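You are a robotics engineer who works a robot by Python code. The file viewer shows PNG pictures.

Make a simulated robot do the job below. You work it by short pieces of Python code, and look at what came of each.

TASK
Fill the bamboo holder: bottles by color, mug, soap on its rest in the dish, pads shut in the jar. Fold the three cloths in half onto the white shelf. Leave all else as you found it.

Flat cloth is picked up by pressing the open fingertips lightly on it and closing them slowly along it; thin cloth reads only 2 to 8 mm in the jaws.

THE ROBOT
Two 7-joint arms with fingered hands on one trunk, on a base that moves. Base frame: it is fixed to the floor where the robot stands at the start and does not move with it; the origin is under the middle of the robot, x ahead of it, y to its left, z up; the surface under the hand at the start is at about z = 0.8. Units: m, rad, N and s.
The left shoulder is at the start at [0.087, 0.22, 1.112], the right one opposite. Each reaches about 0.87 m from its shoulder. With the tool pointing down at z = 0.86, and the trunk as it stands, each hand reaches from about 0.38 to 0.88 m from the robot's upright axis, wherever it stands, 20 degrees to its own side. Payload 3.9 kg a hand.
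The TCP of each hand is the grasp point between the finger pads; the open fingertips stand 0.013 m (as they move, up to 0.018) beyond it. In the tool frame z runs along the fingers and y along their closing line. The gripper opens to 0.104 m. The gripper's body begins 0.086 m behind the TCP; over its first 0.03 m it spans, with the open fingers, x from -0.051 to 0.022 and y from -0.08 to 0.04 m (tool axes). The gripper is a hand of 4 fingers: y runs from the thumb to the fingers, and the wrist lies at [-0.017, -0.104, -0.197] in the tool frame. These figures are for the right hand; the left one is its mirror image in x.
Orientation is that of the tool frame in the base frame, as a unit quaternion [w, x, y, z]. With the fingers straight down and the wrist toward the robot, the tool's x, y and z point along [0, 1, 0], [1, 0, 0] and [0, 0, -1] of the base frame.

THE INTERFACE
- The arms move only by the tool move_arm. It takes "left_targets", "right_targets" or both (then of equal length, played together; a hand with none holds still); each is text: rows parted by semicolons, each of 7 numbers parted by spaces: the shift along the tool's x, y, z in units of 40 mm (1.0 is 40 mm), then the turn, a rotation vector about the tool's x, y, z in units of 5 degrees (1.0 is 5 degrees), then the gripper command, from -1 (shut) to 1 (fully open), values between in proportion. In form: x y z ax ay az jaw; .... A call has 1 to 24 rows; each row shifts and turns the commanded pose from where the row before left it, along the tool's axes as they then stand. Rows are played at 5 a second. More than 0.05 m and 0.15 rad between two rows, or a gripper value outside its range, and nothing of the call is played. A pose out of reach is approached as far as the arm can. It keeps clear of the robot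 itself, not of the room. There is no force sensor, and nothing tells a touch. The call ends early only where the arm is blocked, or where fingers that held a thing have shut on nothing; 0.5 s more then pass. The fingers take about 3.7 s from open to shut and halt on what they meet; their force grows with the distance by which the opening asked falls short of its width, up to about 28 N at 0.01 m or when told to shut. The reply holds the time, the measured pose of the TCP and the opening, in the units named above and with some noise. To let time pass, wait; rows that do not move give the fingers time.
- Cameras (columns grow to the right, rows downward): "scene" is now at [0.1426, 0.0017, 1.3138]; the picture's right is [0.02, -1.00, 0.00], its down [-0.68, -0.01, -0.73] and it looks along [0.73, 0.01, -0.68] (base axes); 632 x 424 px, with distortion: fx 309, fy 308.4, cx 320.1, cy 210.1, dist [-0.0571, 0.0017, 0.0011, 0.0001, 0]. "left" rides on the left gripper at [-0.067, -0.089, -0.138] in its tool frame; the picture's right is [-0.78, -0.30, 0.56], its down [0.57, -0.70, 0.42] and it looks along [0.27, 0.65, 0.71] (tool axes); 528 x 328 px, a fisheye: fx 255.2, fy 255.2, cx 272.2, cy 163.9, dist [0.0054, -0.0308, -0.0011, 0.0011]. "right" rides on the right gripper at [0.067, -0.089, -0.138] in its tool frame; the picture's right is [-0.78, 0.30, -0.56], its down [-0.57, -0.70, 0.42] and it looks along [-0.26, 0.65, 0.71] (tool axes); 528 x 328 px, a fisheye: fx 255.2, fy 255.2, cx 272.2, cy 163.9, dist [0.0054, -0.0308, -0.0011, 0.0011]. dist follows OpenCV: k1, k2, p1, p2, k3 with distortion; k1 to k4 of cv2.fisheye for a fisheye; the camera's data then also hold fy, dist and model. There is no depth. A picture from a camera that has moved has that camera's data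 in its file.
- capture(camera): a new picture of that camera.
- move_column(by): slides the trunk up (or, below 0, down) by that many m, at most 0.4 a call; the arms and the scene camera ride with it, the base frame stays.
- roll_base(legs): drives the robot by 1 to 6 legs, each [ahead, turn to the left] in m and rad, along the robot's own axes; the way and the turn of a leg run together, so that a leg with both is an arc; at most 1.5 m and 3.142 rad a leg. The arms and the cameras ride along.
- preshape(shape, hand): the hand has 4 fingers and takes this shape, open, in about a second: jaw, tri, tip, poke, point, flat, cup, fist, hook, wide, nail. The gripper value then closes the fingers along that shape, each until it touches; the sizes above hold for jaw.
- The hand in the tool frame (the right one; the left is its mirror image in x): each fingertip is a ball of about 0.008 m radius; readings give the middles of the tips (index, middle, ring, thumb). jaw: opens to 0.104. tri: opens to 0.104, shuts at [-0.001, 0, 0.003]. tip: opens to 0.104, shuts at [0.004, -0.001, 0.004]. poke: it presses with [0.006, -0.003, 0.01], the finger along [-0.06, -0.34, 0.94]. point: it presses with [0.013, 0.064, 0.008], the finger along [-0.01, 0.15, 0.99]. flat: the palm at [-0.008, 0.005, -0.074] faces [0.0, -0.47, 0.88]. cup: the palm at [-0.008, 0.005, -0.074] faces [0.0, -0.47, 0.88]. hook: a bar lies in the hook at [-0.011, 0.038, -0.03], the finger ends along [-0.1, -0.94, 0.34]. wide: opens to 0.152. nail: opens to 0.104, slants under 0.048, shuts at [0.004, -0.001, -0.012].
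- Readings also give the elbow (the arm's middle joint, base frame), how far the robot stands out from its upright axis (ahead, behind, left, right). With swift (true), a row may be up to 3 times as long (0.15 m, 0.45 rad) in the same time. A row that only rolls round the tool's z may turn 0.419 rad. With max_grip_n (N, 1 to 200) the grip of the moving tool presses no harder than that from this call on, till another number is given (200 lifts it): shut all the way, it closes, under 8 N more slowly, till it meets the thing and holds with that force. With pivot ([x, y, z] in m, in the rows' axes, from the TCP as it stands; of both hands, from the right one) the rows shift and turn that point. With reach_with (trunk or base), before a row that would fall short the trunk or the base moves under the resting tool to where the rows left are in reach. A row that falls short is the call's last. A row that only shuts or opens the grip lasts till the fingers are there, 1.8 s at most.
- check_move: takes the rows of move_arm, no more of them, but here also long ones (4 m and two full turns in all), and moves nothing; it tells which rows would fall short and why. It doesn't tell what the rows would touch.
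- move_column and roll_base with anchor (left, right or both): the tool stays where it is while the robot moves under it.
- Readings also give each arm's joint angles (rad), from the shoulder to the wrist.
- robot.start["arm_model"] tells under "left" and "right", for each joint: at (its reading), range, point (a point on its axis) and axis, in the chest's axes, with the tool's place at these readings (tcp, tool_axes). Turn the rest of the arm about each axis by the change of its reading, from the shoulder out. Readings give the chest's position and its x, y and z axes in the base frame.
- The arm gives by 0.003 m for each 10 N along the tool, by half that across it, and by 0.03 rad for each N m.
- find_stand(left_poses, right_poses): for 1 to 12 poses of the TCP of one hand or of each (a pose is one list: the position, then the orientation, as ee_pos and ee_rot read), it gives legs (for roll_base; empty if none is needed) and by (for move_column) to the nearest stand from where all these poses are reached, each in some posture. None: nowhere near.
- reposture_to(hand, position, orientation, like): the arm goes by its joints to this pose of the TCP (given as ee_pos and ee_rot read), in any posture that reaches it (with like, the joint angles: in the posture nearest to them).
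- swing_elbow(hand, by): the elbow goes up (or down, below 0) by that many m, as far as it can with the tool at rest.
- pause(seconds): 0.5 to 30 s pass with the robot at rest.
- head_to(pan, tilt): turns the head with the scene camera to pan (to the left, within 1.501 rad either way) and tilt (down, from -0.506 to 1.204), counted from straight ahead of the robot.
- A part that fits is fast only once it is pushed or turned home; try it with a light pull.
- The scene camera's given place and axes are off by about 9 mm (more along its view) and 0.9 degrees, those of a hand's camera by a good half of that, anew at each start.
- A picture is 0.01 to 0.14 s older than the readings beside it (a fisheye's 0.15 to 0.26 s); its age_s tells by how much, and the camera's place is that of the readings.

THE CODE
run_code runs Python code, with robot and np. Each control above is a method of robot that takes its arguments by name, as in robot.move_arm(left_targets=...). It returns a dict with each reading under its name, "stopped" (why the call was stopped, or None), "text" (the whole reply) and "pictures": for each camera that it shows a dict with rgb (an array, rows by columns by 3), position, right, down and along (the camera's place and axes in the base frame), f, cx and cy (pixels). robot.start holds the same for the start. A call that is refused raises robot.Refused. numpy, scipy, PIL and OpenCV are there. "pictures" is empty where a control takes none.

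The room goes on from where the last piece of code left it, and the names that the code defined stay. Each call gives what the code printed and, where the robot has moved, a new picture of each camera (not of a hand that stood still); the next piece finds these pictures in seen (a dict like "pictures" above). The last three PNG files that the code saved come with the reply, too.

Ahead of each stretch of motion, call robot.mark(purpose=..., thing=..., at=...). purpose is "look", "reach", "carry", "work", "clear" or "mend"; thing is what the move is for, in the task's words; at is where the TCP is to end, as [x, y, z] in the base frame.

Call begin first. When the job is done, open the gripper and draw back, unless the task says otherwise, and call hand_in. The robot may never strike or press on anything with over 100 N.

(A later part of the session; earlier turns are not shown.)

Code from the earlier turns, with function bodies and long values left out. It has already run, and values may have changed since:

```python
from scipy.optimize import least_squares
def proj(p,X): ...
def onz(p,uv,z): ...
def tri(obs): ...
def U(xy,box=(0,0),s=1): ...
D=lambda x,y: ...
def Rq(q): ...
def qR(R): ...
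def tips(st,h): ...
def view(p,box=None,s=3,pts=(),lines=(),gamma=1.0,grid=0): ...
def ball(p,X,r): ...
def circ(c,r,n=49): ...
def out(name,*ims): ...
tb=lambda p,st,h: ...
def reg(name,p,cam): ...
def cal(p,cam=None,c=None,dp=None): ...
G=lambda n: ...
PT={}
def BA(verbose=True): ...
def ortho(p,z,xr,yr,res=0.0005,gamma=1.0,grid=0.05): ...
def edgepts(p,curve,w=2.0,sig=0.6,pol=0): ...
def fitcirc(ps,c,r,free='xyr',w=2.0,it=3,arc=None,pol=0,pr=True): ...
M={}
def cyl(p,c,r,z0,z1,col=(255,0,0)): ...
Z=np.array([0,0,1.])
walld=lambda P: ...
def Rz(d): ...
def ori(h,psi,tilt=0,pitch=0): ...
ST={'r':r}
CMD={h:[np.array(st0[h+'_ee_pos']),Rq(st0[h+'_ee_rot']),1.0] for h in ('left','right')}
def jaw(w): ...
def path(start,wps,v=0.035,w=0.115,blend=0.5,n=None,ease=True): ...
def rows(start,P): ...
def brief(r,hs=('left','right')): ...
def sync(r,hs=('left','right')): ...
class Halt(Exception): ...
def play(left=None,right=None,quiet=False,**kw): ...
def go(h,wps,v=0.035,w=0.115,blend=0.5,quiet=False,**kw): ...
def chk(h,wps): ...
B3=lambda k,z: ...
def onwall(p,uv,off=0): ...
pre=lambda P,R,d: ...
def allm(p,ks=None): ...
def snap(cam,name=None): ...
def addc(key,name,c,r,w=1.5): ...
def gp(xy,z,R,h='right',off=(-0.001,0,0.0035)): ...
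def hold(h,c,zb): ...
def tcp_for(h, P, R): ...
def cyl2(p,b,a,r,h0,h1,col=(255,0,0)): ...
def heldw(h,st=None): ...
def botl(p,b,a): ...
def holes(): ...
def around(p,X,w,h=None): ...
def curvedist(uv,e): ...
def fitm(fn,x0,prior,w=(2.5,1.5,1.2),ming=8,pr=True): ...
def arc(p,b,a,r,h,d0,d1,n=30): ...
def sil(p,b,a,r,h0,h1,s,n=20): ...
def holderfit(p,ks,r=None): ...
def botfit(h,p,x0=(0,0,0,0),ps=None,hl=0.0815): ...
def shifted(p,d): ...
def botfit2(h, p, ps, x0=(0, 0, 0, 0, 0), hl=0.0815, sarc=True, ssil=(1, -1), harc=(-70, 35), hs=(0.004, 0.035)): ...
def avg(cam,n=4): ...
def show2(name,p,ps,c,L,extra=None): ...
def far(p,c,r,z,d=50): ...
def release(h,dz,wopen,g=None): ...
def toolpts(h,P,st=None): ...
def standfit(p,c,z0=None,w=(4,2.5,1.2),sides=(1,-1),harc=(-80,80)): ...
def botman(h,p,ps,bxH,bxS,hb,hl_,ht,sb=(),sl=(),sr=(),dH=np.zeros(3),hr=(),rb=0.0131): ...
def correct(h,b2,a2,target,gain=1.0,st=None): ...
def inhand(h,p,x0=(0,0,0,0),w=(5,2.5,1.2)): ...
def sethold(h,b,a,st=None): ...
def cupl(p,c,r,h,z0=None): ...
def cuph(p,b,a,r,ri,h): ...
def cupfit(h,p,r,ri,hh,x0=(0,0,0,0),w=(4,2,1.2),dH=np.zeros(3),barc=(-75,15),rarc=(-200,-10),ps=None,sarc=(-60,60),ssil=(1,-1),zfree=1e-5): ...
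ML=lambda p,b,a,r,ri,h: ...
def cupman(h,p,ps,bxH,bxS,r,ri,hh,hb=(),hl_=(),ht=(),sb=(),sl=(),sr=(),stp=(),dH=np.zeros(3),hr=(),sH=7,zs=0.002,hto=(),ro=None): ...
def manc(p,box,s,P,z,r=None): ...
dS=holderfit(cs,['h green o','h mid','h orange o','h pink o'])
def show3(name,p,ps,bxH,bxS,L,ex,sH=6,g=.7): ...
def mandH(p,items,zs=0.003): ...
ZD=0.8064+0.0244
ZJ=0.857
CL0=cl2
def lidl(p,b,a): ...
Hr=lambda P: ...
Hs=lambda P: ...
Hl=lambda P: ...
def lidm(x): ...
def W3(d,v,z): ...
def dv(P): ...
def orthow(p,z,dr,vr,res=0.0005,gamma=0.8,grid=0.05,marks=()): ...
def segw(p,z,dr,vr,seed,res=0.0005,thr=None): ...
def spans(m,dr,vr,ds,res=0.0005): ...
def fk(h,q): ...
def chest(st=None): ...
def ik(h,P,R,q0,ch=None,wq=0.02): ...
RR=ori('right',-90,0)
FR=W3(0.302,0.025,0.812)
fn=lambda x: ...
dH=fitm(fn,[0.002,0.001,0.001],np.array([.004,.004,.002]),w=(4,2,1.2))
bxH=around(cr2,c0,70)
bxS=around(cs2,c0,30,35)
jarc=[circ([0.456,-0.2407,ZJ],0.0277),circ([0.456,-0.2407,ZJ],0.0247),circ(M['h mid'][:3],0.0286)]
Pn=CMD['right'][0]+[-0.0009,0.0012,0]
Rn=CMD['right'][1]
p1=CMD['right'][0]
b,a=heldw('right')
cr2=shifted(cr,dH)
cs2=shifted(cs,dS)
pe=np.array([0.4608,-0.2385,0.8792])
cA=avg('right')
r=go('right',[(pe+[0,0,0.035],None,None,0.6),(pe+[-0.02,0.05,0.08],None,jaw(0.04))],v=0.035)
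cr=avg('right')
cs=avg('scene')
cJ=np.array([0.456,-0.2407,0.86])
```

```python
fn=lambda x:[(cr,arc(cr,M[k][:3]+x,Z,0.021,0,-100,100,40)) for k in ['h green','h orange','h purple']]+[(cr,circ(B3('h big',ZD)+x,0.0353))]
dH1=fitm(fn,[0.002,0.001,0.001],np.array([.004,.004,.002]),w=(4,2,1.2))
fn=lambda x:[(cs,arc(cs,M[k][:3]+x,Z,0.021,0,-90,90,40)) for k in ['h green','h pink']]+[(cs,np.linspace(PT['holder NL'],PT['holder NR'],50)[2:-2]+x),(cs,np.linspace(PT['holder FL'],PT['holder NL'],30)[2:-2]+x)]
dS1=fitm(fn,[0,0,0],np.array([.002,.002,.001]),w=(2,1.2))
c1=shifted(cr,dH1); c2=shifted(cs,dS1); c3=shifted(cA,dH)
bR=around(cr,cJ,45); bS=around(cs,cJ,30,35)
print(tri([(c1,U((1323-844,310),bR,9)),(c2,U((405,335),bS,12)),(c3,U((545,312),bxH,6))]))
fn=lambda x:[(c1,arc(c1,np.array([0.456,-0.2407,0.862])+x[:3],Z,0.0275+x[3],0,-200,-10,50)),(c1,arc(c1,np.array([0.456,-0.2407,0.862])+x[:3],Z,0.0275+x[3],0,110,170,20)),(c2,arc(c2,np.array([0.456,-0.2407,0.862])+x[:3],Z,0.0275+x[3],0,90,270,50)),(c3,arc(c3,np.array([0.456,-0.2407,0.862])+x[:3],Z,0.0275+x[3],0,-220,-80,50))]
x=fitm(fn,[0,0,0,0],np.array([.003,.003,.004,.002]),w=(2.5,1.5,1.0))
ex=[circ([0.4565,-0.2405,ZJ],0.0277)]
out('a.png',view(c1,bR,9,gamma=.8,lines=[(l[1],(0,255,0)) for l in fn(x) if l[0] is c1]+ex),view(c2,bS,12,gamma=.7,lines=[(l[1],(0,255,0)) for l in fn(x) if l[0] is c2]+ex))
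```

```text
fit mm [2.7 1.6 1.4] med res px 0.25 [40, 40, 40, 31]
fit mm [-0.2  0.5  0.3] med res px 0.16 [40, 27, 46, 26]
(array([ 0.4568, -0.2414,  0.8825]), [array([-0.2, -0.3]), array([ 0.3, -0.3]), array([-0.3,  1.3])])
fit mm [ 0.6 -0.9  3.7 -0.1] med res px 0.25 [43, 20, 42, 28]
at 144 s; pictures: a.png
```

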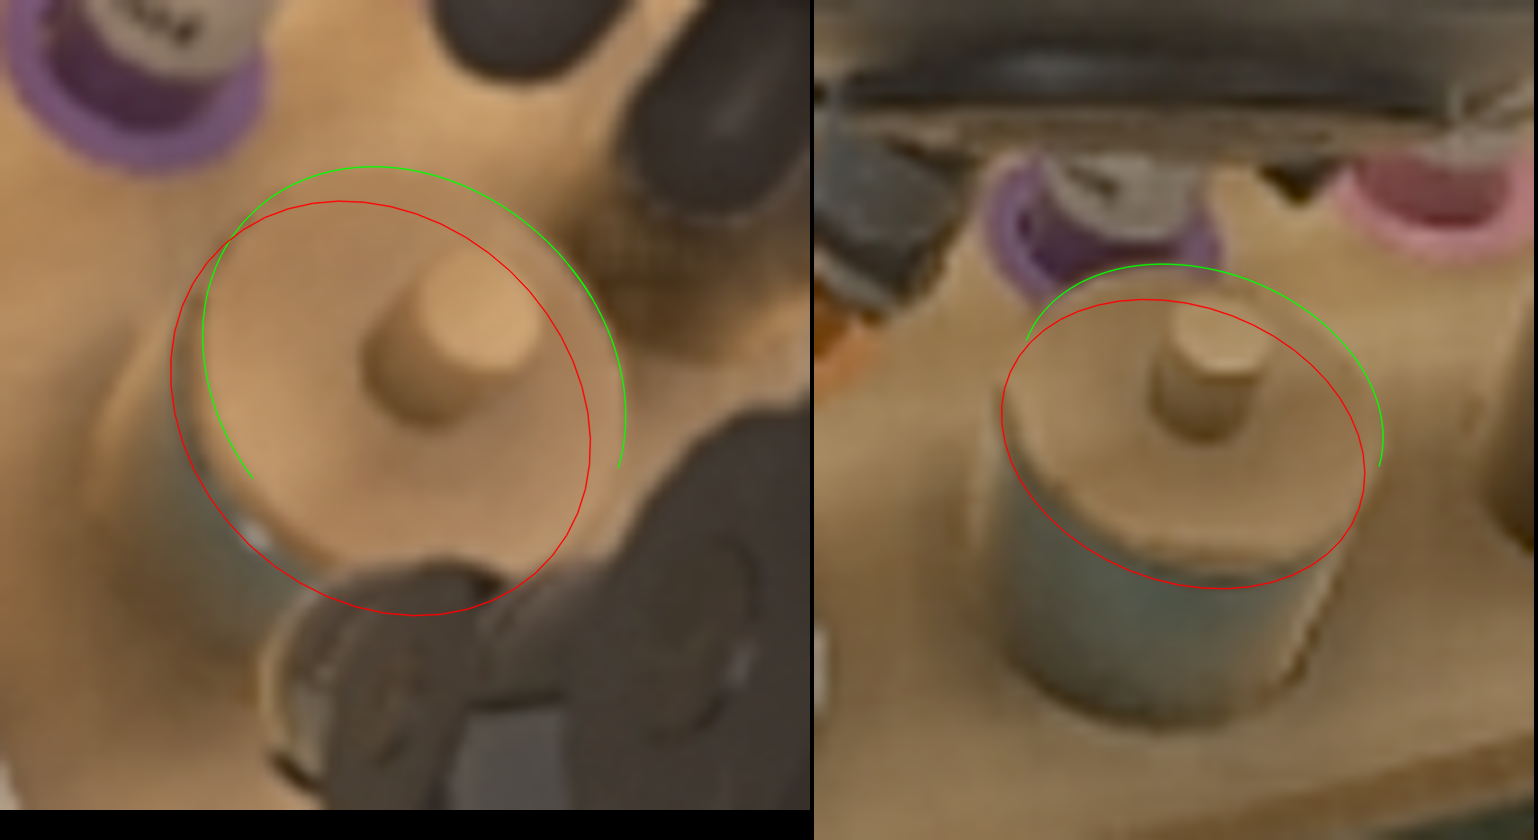

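```python
def stretch(im,lo=40,hi=215): return np.clip((im.astype(float)-lo)/(hi-lo)*255,0,255).astype(np.uint8)
bA=(bxH[0]+15,bxH[1]+20,bxH[0]+125,bxH[1]+125)
out('a.png',stretch(view(cA,bA,10,gamma=.9),20,200))
out('b.png',stretch(view(c1,(bR[0]+8,bR[1]+12,bR[0]+78,bR[1]+78),13),40,220),stretch(view(c2,(bS[0]+10,bS[1]+18,bS[0]+52,bS[1]+64),18),30,170))
r1=G('r1'); out('c.png',view(r1,(228,180,296,248),12,gamma=.8),stretch(view(CL0,(278,8,338,50),14),30,200))
print(bA,bR,bS)
```

```text
(211, 182, 321, 287) (220, 177, 310, 267) (380, 228, 440, 298)
at 144 s; pictures: a.png, b.png, c.png
```

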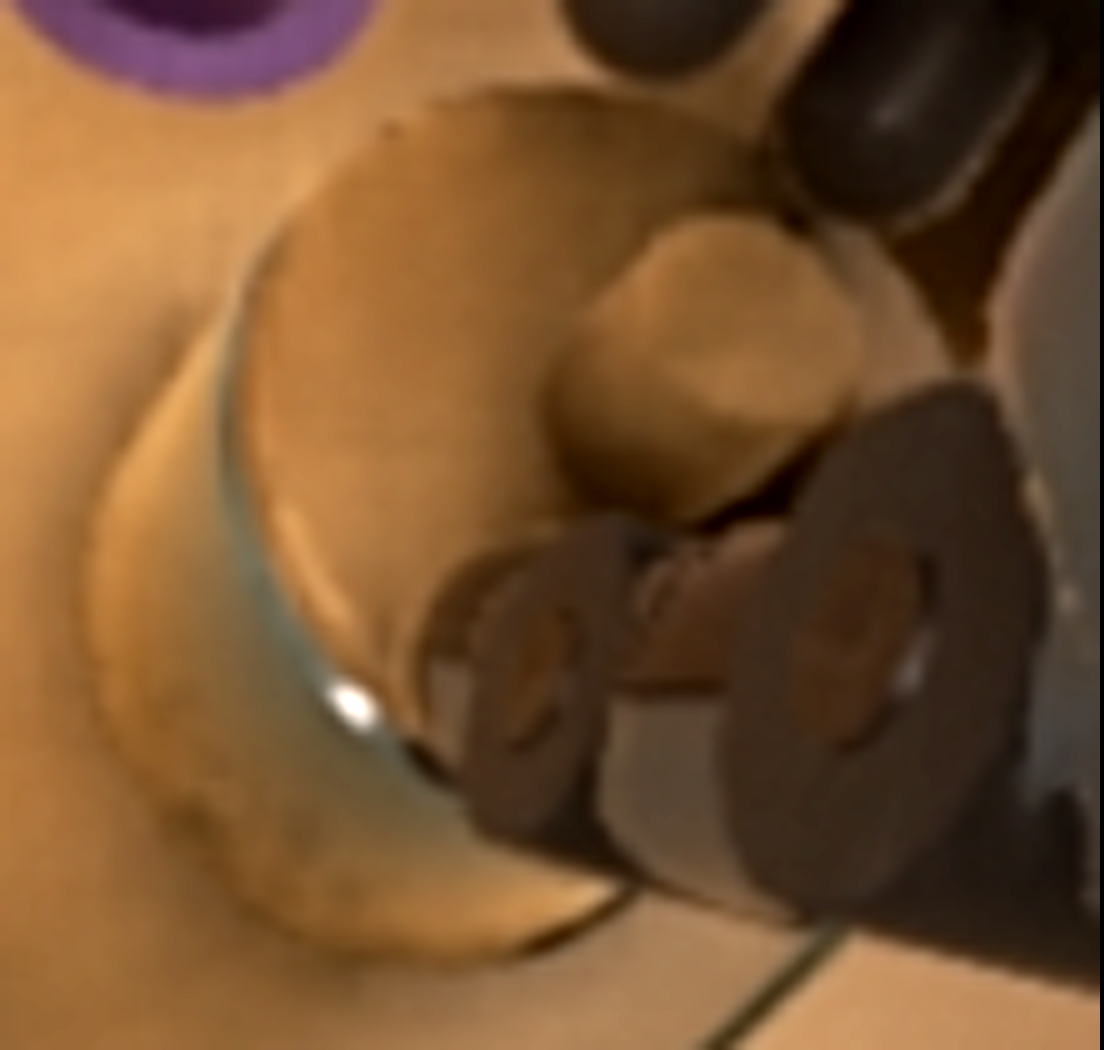

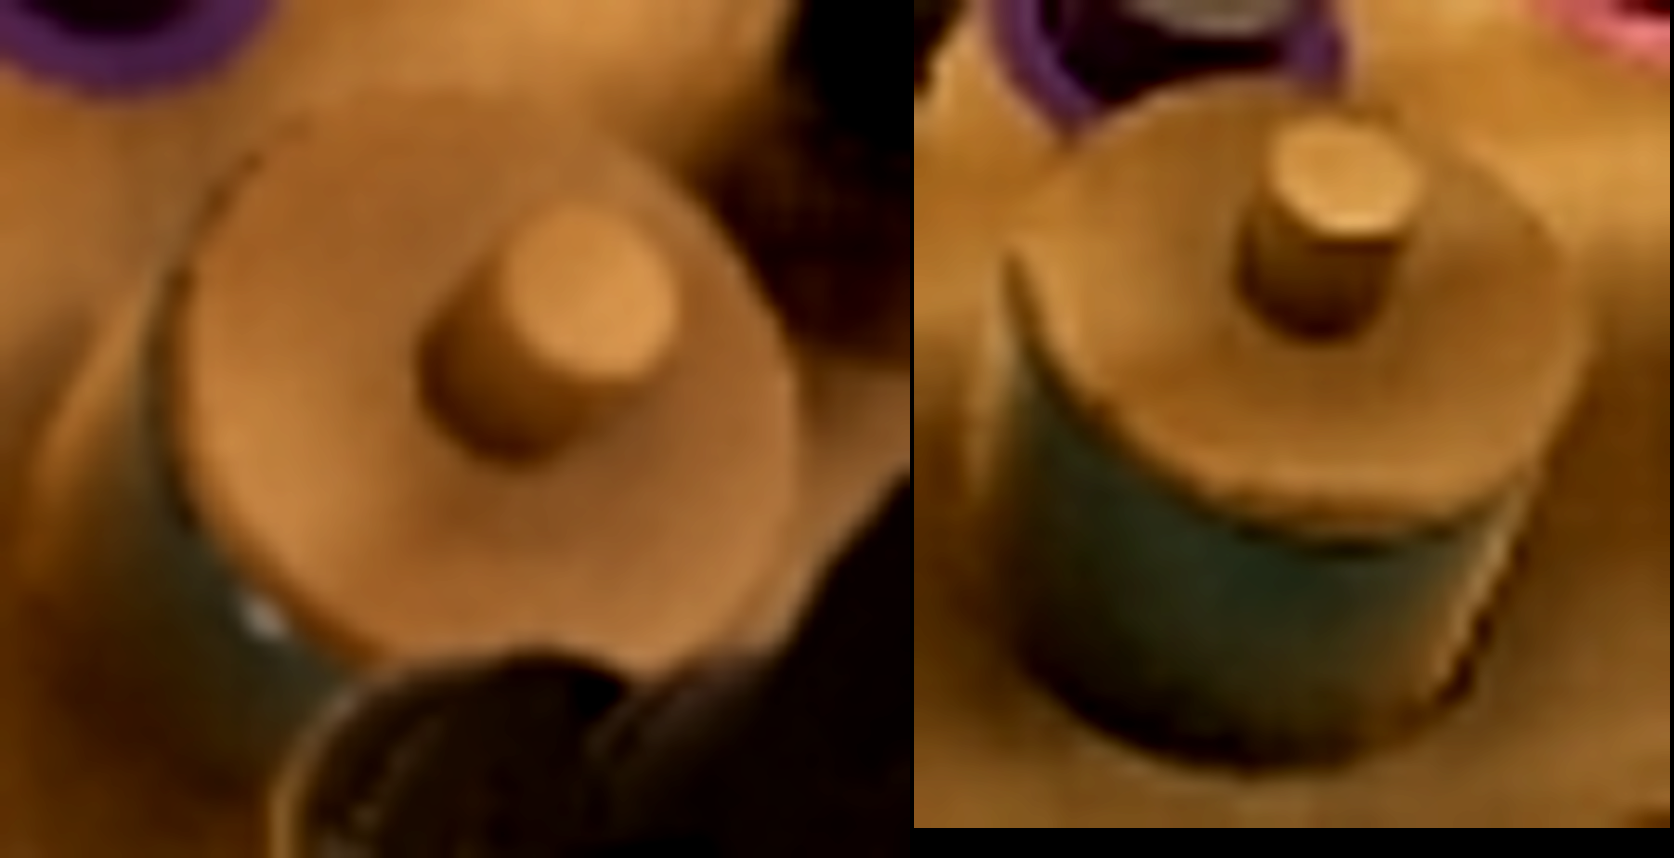

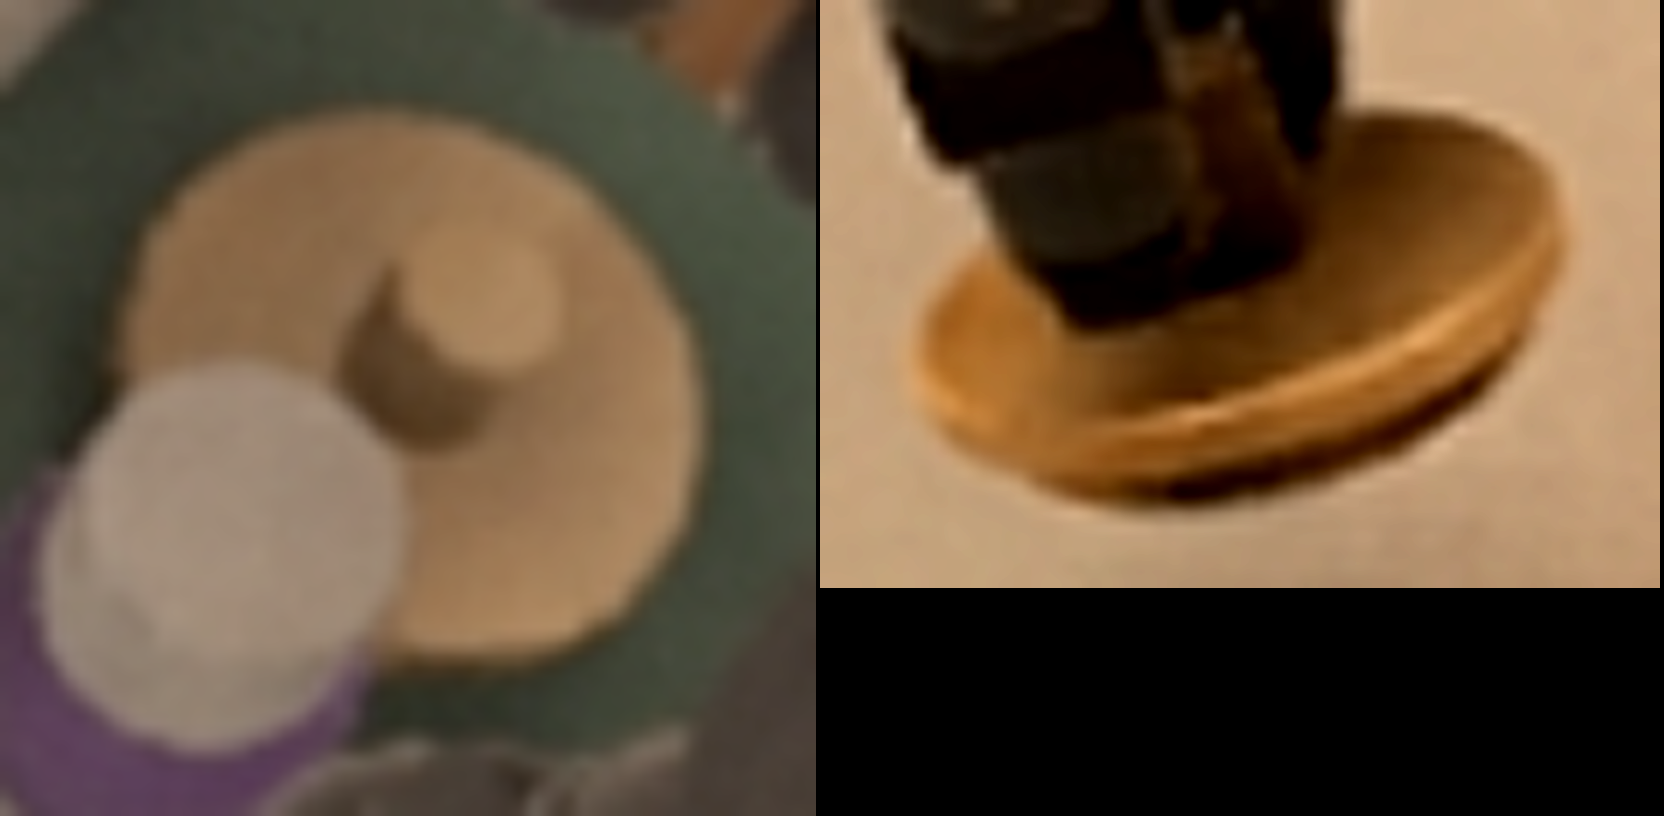

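```python
kb=onz(r1,U((418,370),(228,180),12),0.8098); uvt=U((482,297),(228,180),12)
s_=least_squares(lambda h:proj(r1,kb+Z*h[0])-uvt,[0.016]); hk=s_.x[0]; print('knob h',hk,s_.fun)
HA=lambda P:U(np.array(P,float),bA,10); H1=lambda P:U(np.array(P,float),(228,189),13); HS=lambda P:U(np.array(P,float)-[914,0],(390,246),18)
def m(x):
    b=np.array([0.4566,-0.2412,0.865])+x[:3]; a=np.array([x[3],x[4],1]); a/=np.linalg.norm(a); bA_=b+x[5:8]; rl=0.0274+x[8]; h=hk+x[9]; rk=0.0068+x[10]
    r_=[curvedist(proj(c3,arc(c3,bA_,a,rk,h,0,360,80)),HA([(637,300),(660,245),(720,213),(790,230),(845,290),(860,360),(830,415),(770,425),(700,400)])),
     curvedist(proj(c3,arc(c3,bA_,a,rk,0,-100,100,80)),HA([(548,400),(565,470),(610,510),(690,520)])),
     curvedist(proj(c3,arc(c3,bA_,a,rl,-0.0005,60,300,160)),HA([(400,120),(480,92),(570,88),(680,110),(760,150),(880,250),(950,360)])),
     curvedist(proj(c3,arc(c3,bA_,a,rl,-0.0042,-100,100,160)),HA([(245,320),(238,400),(255,530),(300,630),(370,685)])),
     proj(c1,b+a*h)-H1((590,293)),proj(c1,b)-H1((505,372)),
     curvedist(proj(c1,arc(c1,b,a,rl,-0.0005,60,300,160)),H1([(300,120),(420,90),(560,112),(680,190),(770,310),(800,430),(770,570)])),
     proj(c2,b+a*h)-HS((1345,177)),proj(c2,b)-HS((1318,278))]
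    return np.concatenate(r_)/0.35
pri=np.array([.01,.01,.01,.3,.3,.001,.001,.001,.001,.0005,.001])
s_=least_squares(lambda x:np.r_[m(x),x/pri],np.zeros(11),x_scale=pri)
print(s_.x,np.round(s_.fun*.35,1)); print('sd',np.sqrt(np.diag(np.linalg.inv(s_.jac.T@s_.jac))))
```

```text
knob h 0.016579923427898473 [-0.5901 -0.4291]
[-0.0002  0.      0.0011  0.0251 -0.0158  0.0007  0.0006  0.0011  0.0006  0.      0.0009] [-0.7  0.1 -0.1 -0.3 -0.2 -0.3 -0.4  0.2 -0.1  0.7  0.2  0.3  0.4  0.   0.1  0.2  0.1  0.2  0.   0.1 -0.3  0.  -0.6 -1.1  0.9 -0.2 -0.6 -0.   0.4
  0.1  0.2 -0.2 -0.1 -0.1  0.2  0.4  0.2 -0.3 -0.4  0.1 -0.   0.   0.   0.  -0.   0.3  0.2  0.4  0.2  0.   0.3]
sd [0.0002 0.0006 0.0009 0.0072 0.0093 0.0002 0.0005 0.0007 0.0002 0.0003 0.0001]
at 144 s; pictures: none, as the robot has not moved
```

```python
Rk=ori('right',60,0)
Pk=np.array([0.4565+0.0018,-0.2412+0.0016,0.8795]); Pk=Pk-Rk@np.array([-0.0015,-0.001,0])
robot.mark(purpose="work",thing="jar lid",at=(Pk-[0,0,0.004]).tolist())
r=go('right',[(Pk+[0,0,0.03],Rk,jaw(0.03)),(Pk,Rk,None,0.4)],v=0.035)
r=play(right=[(Pk,Rk,-1)],max_grip_n=7); print(r['right_fingertips'])
cB0=avg('right')
r=play(right=[(Pk-[0,0,d],Rk,-1) for d in (0.003,0.006,0.0085)]); print(r['right_fingertips'])
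cB1=avg('right')
out('a.png',stretch(view(cB0,bA,7,gamma=.9),20,200),stretch(view(cB1,bA,7,gamma=.9),20,200))
```

```text
t 145.0 stopped None
 right [0.4607, -0.2407, 0.879] err mm [ 0.6 -1.1 -0.5] deg [-0.2 -0.1  0.3] w 0.0311 q [ 1.64  1.41 -1.67  2.18 -2.    1.57 -1.05] elb [ 0.25 -0.45  1.21]
t 147.1 stopped None
 right [0.4608, -0.2406, 0.8792] err mm [ 0.7 -1.  -0.3] deg [-0.2 -0.2  0.3] w 0.0096 q [ 1.64  1.41 -1.67  2.18 -2.    1.57 -1.05] elb [ 0.25 -0.45  1.21]
[[0.0082, 0.0094, 0.003], [-0.011, 0.0111, 0.0039], [-0.0296, -0.0069, -0.0596], [0.0006, -0.0138, 0.003]]
t 148.1 stopped None
 right [0.4613, -0.2398, 0.8759] err mm [ 1.2 -0.2  4.9] deg [-0.2 -0.4  0.4] w 0.0092 q [ 1.64  1.4  -1.67  2.17 -2.01  1.57 -1.04] elb [ 0.25 -0.45  1.2 ]
[[0.0073, 0.0097, 0.0029], [-0.0118, 0.0109, 0.003], [-0.03, -0.0054, -0.0636], [0.0002, -0.0125, 0.003]]
at 148 s; pictures: scene, right, a.png
```

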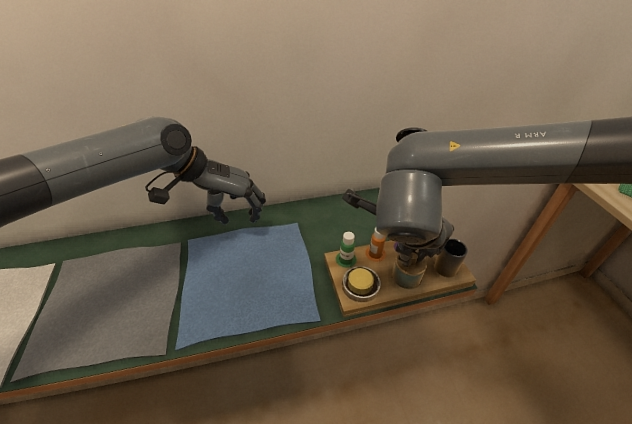

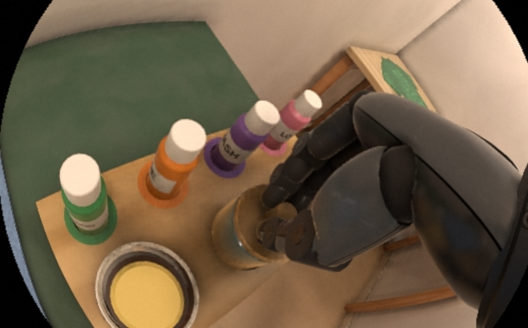

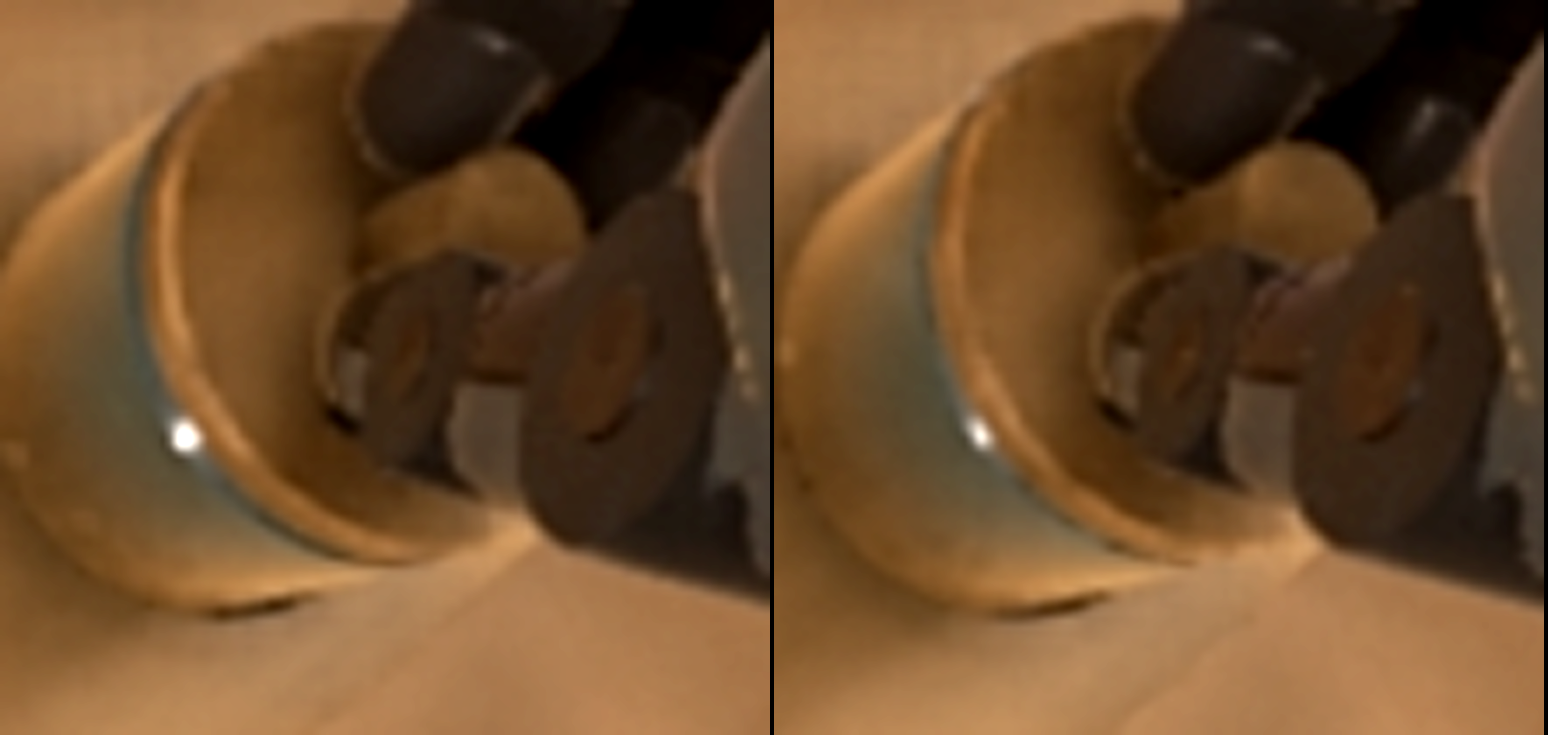

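```python
r=play(right=[(Pk-[0,0,d],Rk,-1) for d in (0.0105,0.0125,0.0135)]); print(r['right_fingertips'])
cB2=avg('right')
out('a.png',stretch(view(cB1,bA,7,gamma=.9),20,200),stretch(view(cB2,bA,7,gamma=.9),20,200))
```

```text
t 148.8 stopped None
 right [0.4616, -0.2391, 0.8752] err mm [1.5 0.5 9.2] deg [-0.1 -0.5  0.3] w 0.0092 q [ 1.63  1.4  -1.67  2.17 -2.01  1.56 -1.04] elb [ 0.25 -0.45  1.2 ]
[[0.0073, 0.0097, 0.0029], [-0.0107, 0.011, 0.0037], [-0.03, -0.0054, -0.0636], [0.0, -0.013, 0.0018]]
at 149 s; pictures: scene, a.png
```

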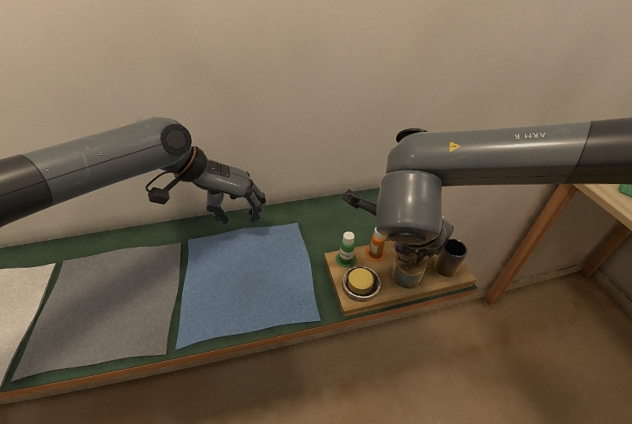

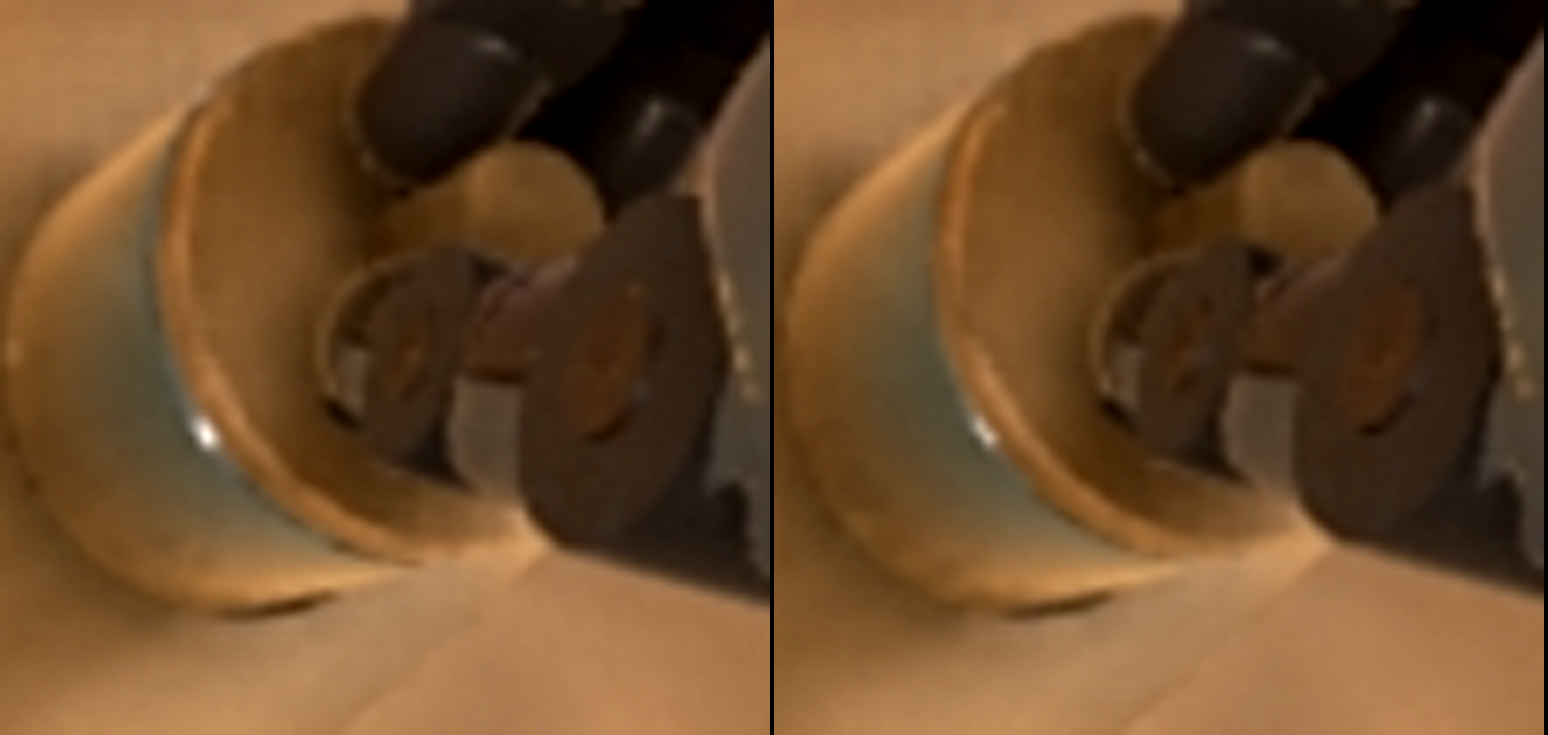

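```python
r=play(right=[(Pk-[0,0,d],Rk,-1) for d in (0.016,0.0165)])
r=play(right=[(Pk-[0,0,d],Rk,-1) for d in (0.010,0.005,0.002,0.0005)]); print(r['right_fingertips'])
cB3=avg('right'); cs=avg('scene')
out('a.png',stretch(view(cB2,bA,7,gamma=.9),20,200),stretch(view(cB3,bA,7,gamma=.9),20,200))
out('b.png',view(cs,bS,12,gamma=.7))
```

```text
t: 149.5
left_ee_pos: [0.6171, 0.0747, 0.8724]
left_ee_rot: [0.0, 0.998, 0.043, 0.046]
left_gripper_width: 0.0407
left_shape: tri
left_fingertips: [[-0.0084, 0.0279, 0.0038], [0.0111, 0.0283, 0.0041], [0.0304, -0.0072, -0.0543], [0.0001, -0.0287, 0.0033]]
left_joint angles: [1.372, 0.986, -1.33, 1.599, 1.977, -0.892, -0.78]
left_elbow: [0.3291, 0.384, 1.1279]
right_ee_pos: [0.4615, -0.2389, 0.8751]
right_ee_rot: [0.001, 0.953, 0.303, 0.006]
right_gripper_width: 0.0096
right_shape: tri
right_fingertips: [[0.0073, 0.0097, 0.0029], [-0.011, 0.013, 0.0035], [-0.03, -0.0054, -0.0636], [0.0, -0.013, 0.0018]]
right_joint angles: [1.628, 1.398, -1.669, 2.171, -2.011, 1.557, -1.04]
right_elbow: [0.2479, -0.448, 1.2031]
right joints allow a turn about the tool's z of: [4.712, -1.396]
trunk travel left (down, up): [-0.557, 0.383]
robot x, y, heading: [0.0022, 0.0003, 0.0]
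stands out: [0.66, 0.24, 0.46, 0.52]
chest position: [-0.0025, 0.0011, 1.1043]
chest axes: [[1.0, -0.0001, 0.0026], [0.0001, 1.0, -0.0012], [-0.0026, 0.0012, 1.0]]
head pan, tilt: [-0.15, 0.749]
t 149.5 stopped None
 right [0.4615, -0.2389, 0.8751] err mm [ 1.4  0.7 12.1] deg [ 0.1 -0.7  0.4] w 0.0096 q [ 1.63  1.4  -1.67  2.17 -2.01  1.56 -1.04] elb [ 0.25 -0.45  1.2 ]
Traceback (most recent call last):
  File "code76", line 2, in <module>
    r=play(right=[(Pk-[0,0,d],Rk,-1) for d in (0.016,0.0165)])
  File "code9", line 61, in play
    print(r['text']); brief(r,PP); sync(r,PP); raise Halt(str(r['stopped']))
                                               ^^^^^^^^^^^^^^^^^^^^^^^^^^^^^
Halt: None
at 150 s; pictures: scene
```

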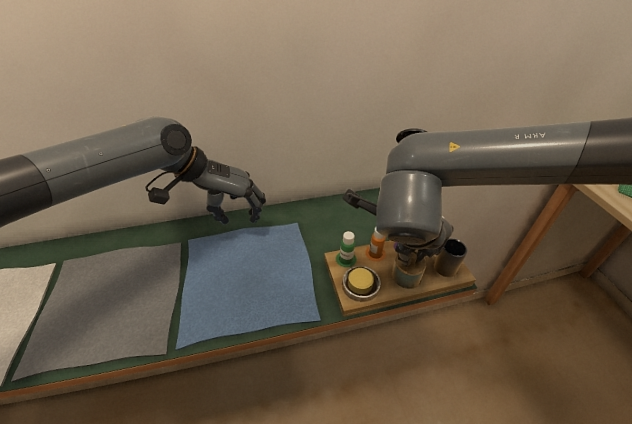

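```python
CMD['right']=[Pk-[0,0,0.0165],Rk,-1]
r=play(right=[(Pk-[0,0,d],Rk,-1) for d in (0.010,0.005,0.002,0.0003)]); print(r['right_fingertips'])
cB3=avg('right'); cs=avg('scene')
out('a.png',stretch(view(cB2,bA,7,gamma=.9),20,200),stretch(view(cB3,bA,7,gamma=.9),20,200))
out('b.png',view(cs,bS,12,gamma=.7))
```

```text
t 150.6 stopped None
 right [0.4607, -0.2407, 0.8786] err mm [ 0.6 -1.1 -0.6] deg [-0.2 -0.2  0.4] w 0.0085 q [ 1.64  1.41 -1.66  2.18 -2.    1.57 -1.05] elb [ 0.25 -0.45  1.2 ]
[[0.0084, 0.0097, 0.0032], [-0.0108, 0.0126, 0.0041], [-0.03, -0.0054, -0.0636], [-0.0004, -0.0132, 0.0037]]
at 151 s; pictures: scene, right, a.png, b.png
```

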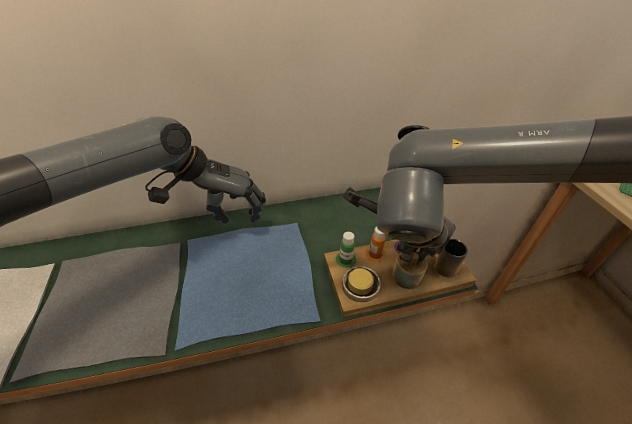

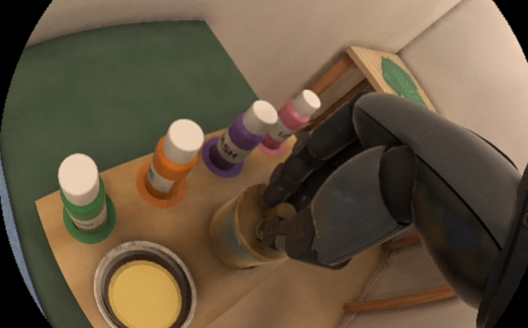

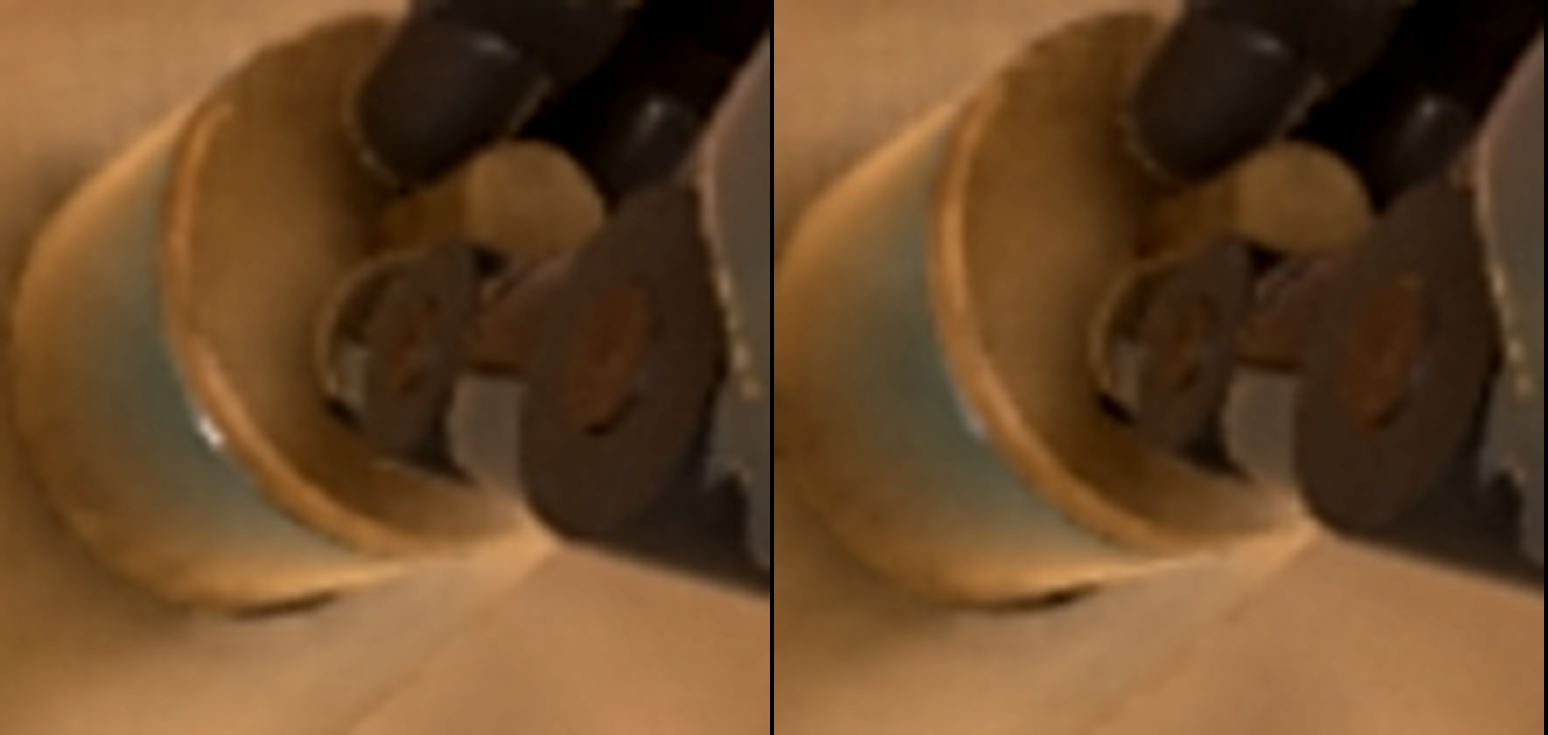

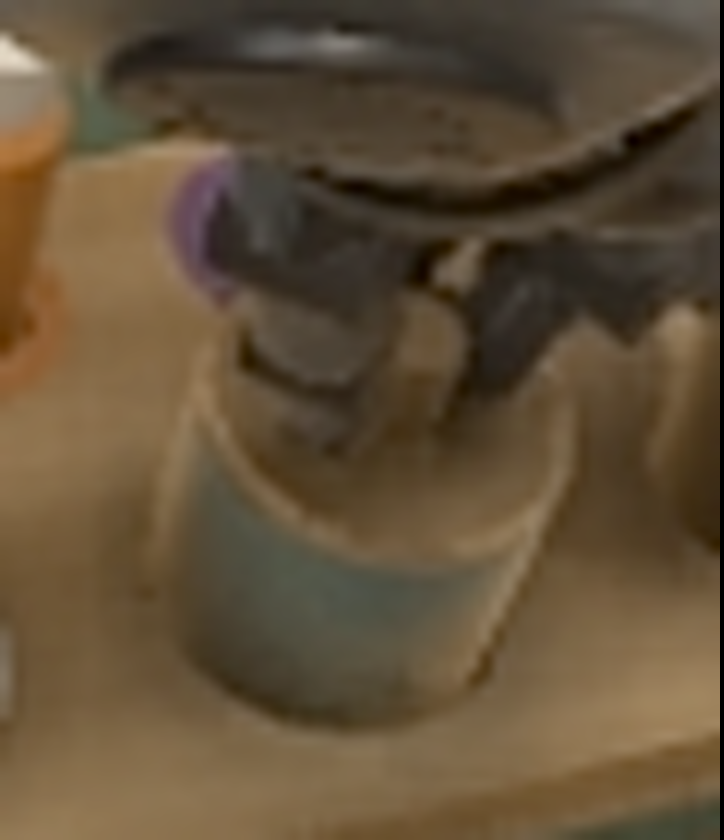

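```python
pe=Pk-[0,0,0.0035]
robot.mark(purpose="clear",thing="jar lid",at=(pe+[-0.02,0.06,0.085]).tolist())
r=play(right=[(Pk-[0,0,0.002],Rk,-1),(pe,Rk,-1),(pe,Rk,jaw(0.034))],quiet=True)
r=go('right',[(pe+[0,0,0.035],None,None,0.6),(pe+[-0.02,0.06,0.085],ori('right',50,0),jaw(0.04))],v=0.035)
def handpts(h):
    s=1 if h=='right' else -1
    return np.array([[0,0,0.012],[0.012*s,0.035,0.012],[0,-0.035,0.012],[-0.045*s,0.04,-0.025],[0.012*s,0.06,-0.045],[0.087*s,-0.1,-0.125],[0.06*s,-0.11,-0.12],[-0.05*s,0.04,-0.08]])
def jsim(h,qa,qb,n=11):
    c,C=chest()
    for t in np.linspace(0,1,n):
        p,S,pp,ax=fk(h,np.array(qa)*(1-t)+np.array(qb)*t); H=c+(p+handpts(h)@S.T)@C.T
        print('%.1f'%t,np.round(c+C@p,3),'minz %.3f'%H[:,2].min(),'cam',np.round(H[5],3),'wrist',np.round(c+C@pp[5],3))
qa=r['right_joint angles']; qb,e=ik('right',FR+[0,0,0.09],RR,[1.55,1.0,-1.6,2.0,-1.0,0.7,2.3]); print(qb,e)
jsim('right',qa,qb)
cs=avg('scene'); out('b.png',view(cs,(320,215,490,320),8,gamma=.7))
```

```text
t 154.0 stopped None
 right [0.4409, -0.1804, 0.9604] err mm [ 0.8 -0.8 -0.6] deg [-0.2 -0.2 -0.1] w 0.0389 q [ 1.81  1.38 -1.55  2.24 -1.82  1.67 -1.15] elb [ 0.25 -0.43  1.24]
[ 1.5805  0.9413 -1.5952  1.8247 -1.0139  0.7364  2.4042] 4.9482596143368304e-05
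0.0 [ 0.44  -0.181  0.961] minz 0.948 cam [ 0.431 -0.048  1.085] wrist [ 0.354 -0.118  1.157]
0.1 [ 0.448 -0.147  0.95 ] minz 0.935 cam [ 0.462 -0.049  1.103] wrist [ 0.364 -0.111  1.153]
0.2 [ 0.455 -0.117  0.943] minz 0.923 cam [ 0.488 -0.065  1.114] wrist [ 0.373 -0.103  1.15 ]
0.3 [ 0.461 -0.093  0.937] minz 0.911 cam [ 0.504 -0.09   1.114] wrist [ 0.382 -0.096  1.145]
0.4 [ 0.465 -0.072  0.93 ] minz 0.900 cam [ 0.508 -0.118  1.101] wrist [ 0.392 -0.088  1.14 ]
0.5 [ 0.465 -0.054  0.923] minz 0.889 cam [ 0.497 -0.141  1.08 ] wrist [ 0.401 -0.081  1.135]
0.6 [ 0.462 -0.037  0.915] minz 0.880 cam [ 0.472 -0.154  1.054] wrist [ 0.411 -0.073  1.129]
0.7 [ 0.454 -0.019  0.907] minz 0.875 cam [ 0.437 -0.151  1.031] wrist [ 0.42  -0.065  1.122]
0.8 [0.443 0.004 0.901] minz 0.874 cam [ 0.398 -0.13   1.017] wrist [ 0.43  -0.057  1.115]
0.9 [0.432 0.03  0.899] minz 0.880 cam [ 0.365 -0.093  1.015] wrist [ 0.439 -0.049  1.107]
1.0 [0.423 0.061 0.902] minz 0.890 cam [ 0.344 -0.046  1.027] wrist [ 0.448 -0.041  1.099]
at 154 s; pictures: scene, right, b.png
```

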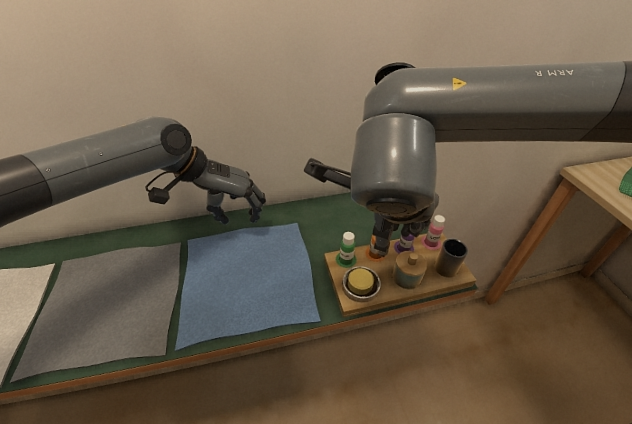

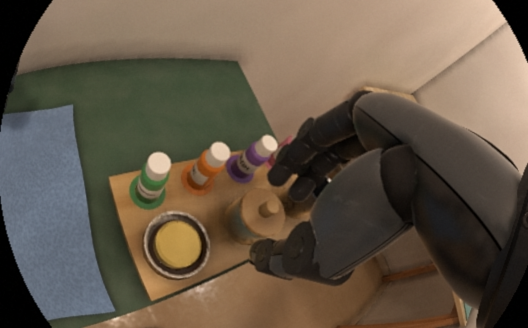

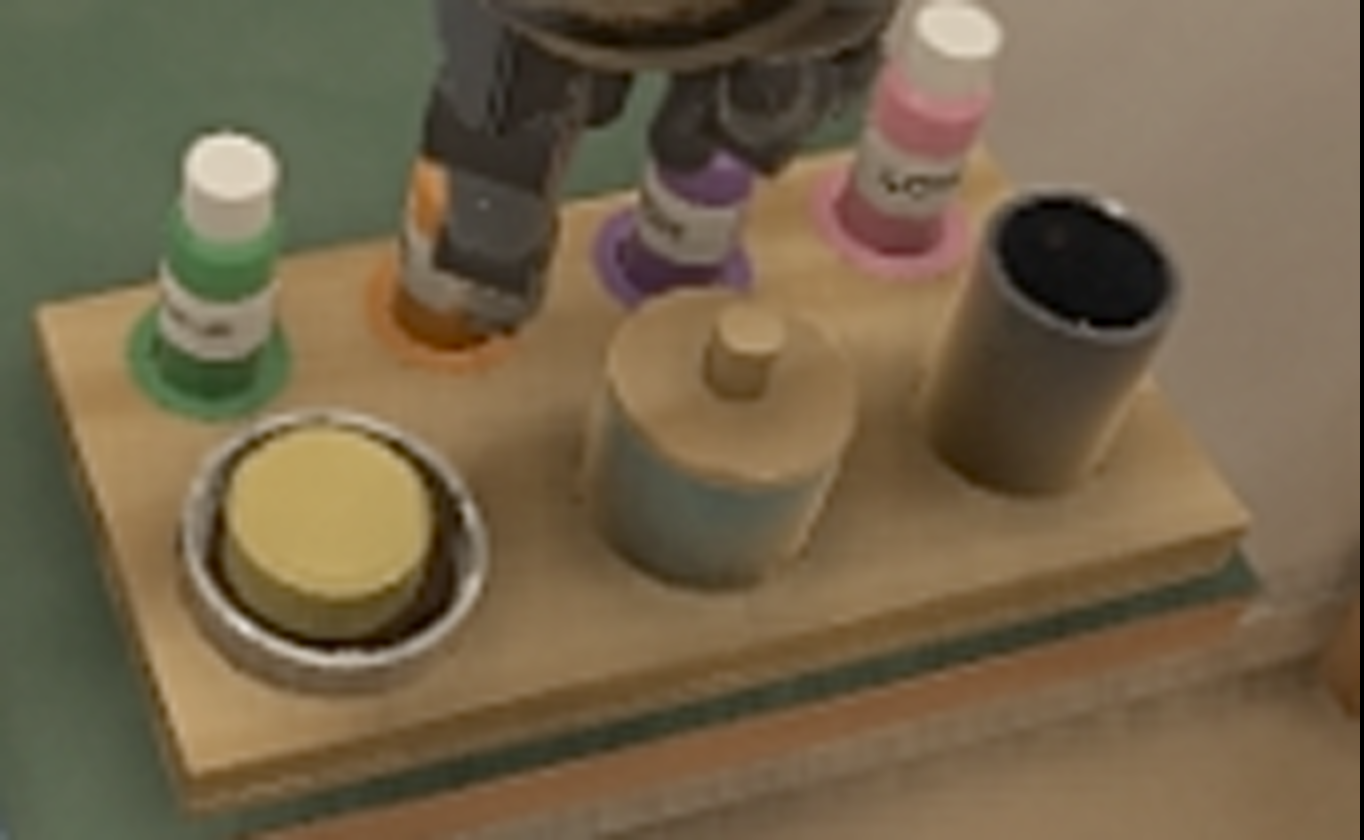

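```python
robot.mark(purpose="reach",thing="blue cloth",at=FR.tolist())
Pt=FR+[0,0,0.10]
qb,e=ik('right',Pt,RR,qb)
r=robot.reposture_to(hand='right',position=Pt.tolist(),orientation=qR(RR),like=qb.tolist()); ST['r']=r
print(r['text']); CMD['right'][0]=Pt; CMD['right'][1]=RR; brief(r)
cs=avg('scene'); cr=avg('right'); cl=avg('left')
mk=[(0.105,0.02),(0.302,0.025)]
out('a.png',orthow(cl,0.803,(0.0,0.38),(-0.15,0.2),0.0005,marks=mk),orthow(cr,0.803,(0.0,0.38),(-0.15,0.2),0.0005,marks=mk))
```

```text
t: 158.1
left_ee_pos: [0.6195, 0.0737, 0.8713]
left_ee_rot: [-0.001, 0.998, 0.043, 0.045]
left_gripper_width: 0.0407
left_shape: tri
left_fingertips: [[-0.0084, 0.0279, 0.0038], [0.0111, 0.0283, 0.0041], [0.0304, -0.0072, -0.0543], [0.0001, -0.0287, 0.0033]]
left_joint angles: [1.372, 0.986, -1.328, 1.599, 1.977, -0.894, -0.778]
left_elbow: [0.329, 0.3841, 1.128]
right_ee_pos: [0.4234, 0.0618, 0.912]
right_ee_rot: [0.0, -0.041, 0.999, 0.0]
right_gripper_width: 0.0389
right_shape: tri
right_fingertips: [[0.009, 0.0283, 0.0042], [-0.0111, 0.0277, 0.0037], [-0.0299, -0.0069, -0.0538], [-0.0005, -0.028, 0.003]]
right_joint angles: [1.59, 0.948, -1.578, 1.826, -1.009, 0.757, 2.417]
right_elbow: [0.339, -0.36, 1.1731]
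trunk travel left (down, up): [-0.557, 0.383]
robot x, y, heading: [0.0022, 0.0003, 0.0]
stands out: [0.66, 0.24, 0.46, 0.43]
chest position: [0.0003, -0.0002, 1.1039]
chest axes: [[1.0, 0.0, -0.0002], [0.0, 1.0, 0.0001], [0.0002, -0.0001, 1.0]]
head pan, tilt: [-0.15, 0.749]
t 158.1 stopped None
 left [0.6195, 0.0737, 0.8713] err mm [ 0.2  0.5 -0.7] deg [-0.1 -0.2  0. ] w 0.0407 q [ 1.37  0.99 -1.33  1.6   1.98 -0.89 -0.78] elb [0.33 0.38 1.13]
 right [0.4234, 0.0618, 0.912] err mm [0.8 0.5 0. ] deg [ 0.   0.  -0.2] w 0.0389 q [ 1.59  0.95 -1.58  1.83 -1.01  0.76  2.42] elb [ 0.34 -0.36  1.17]
at 158 s; pictures: scene, right, a.png
```

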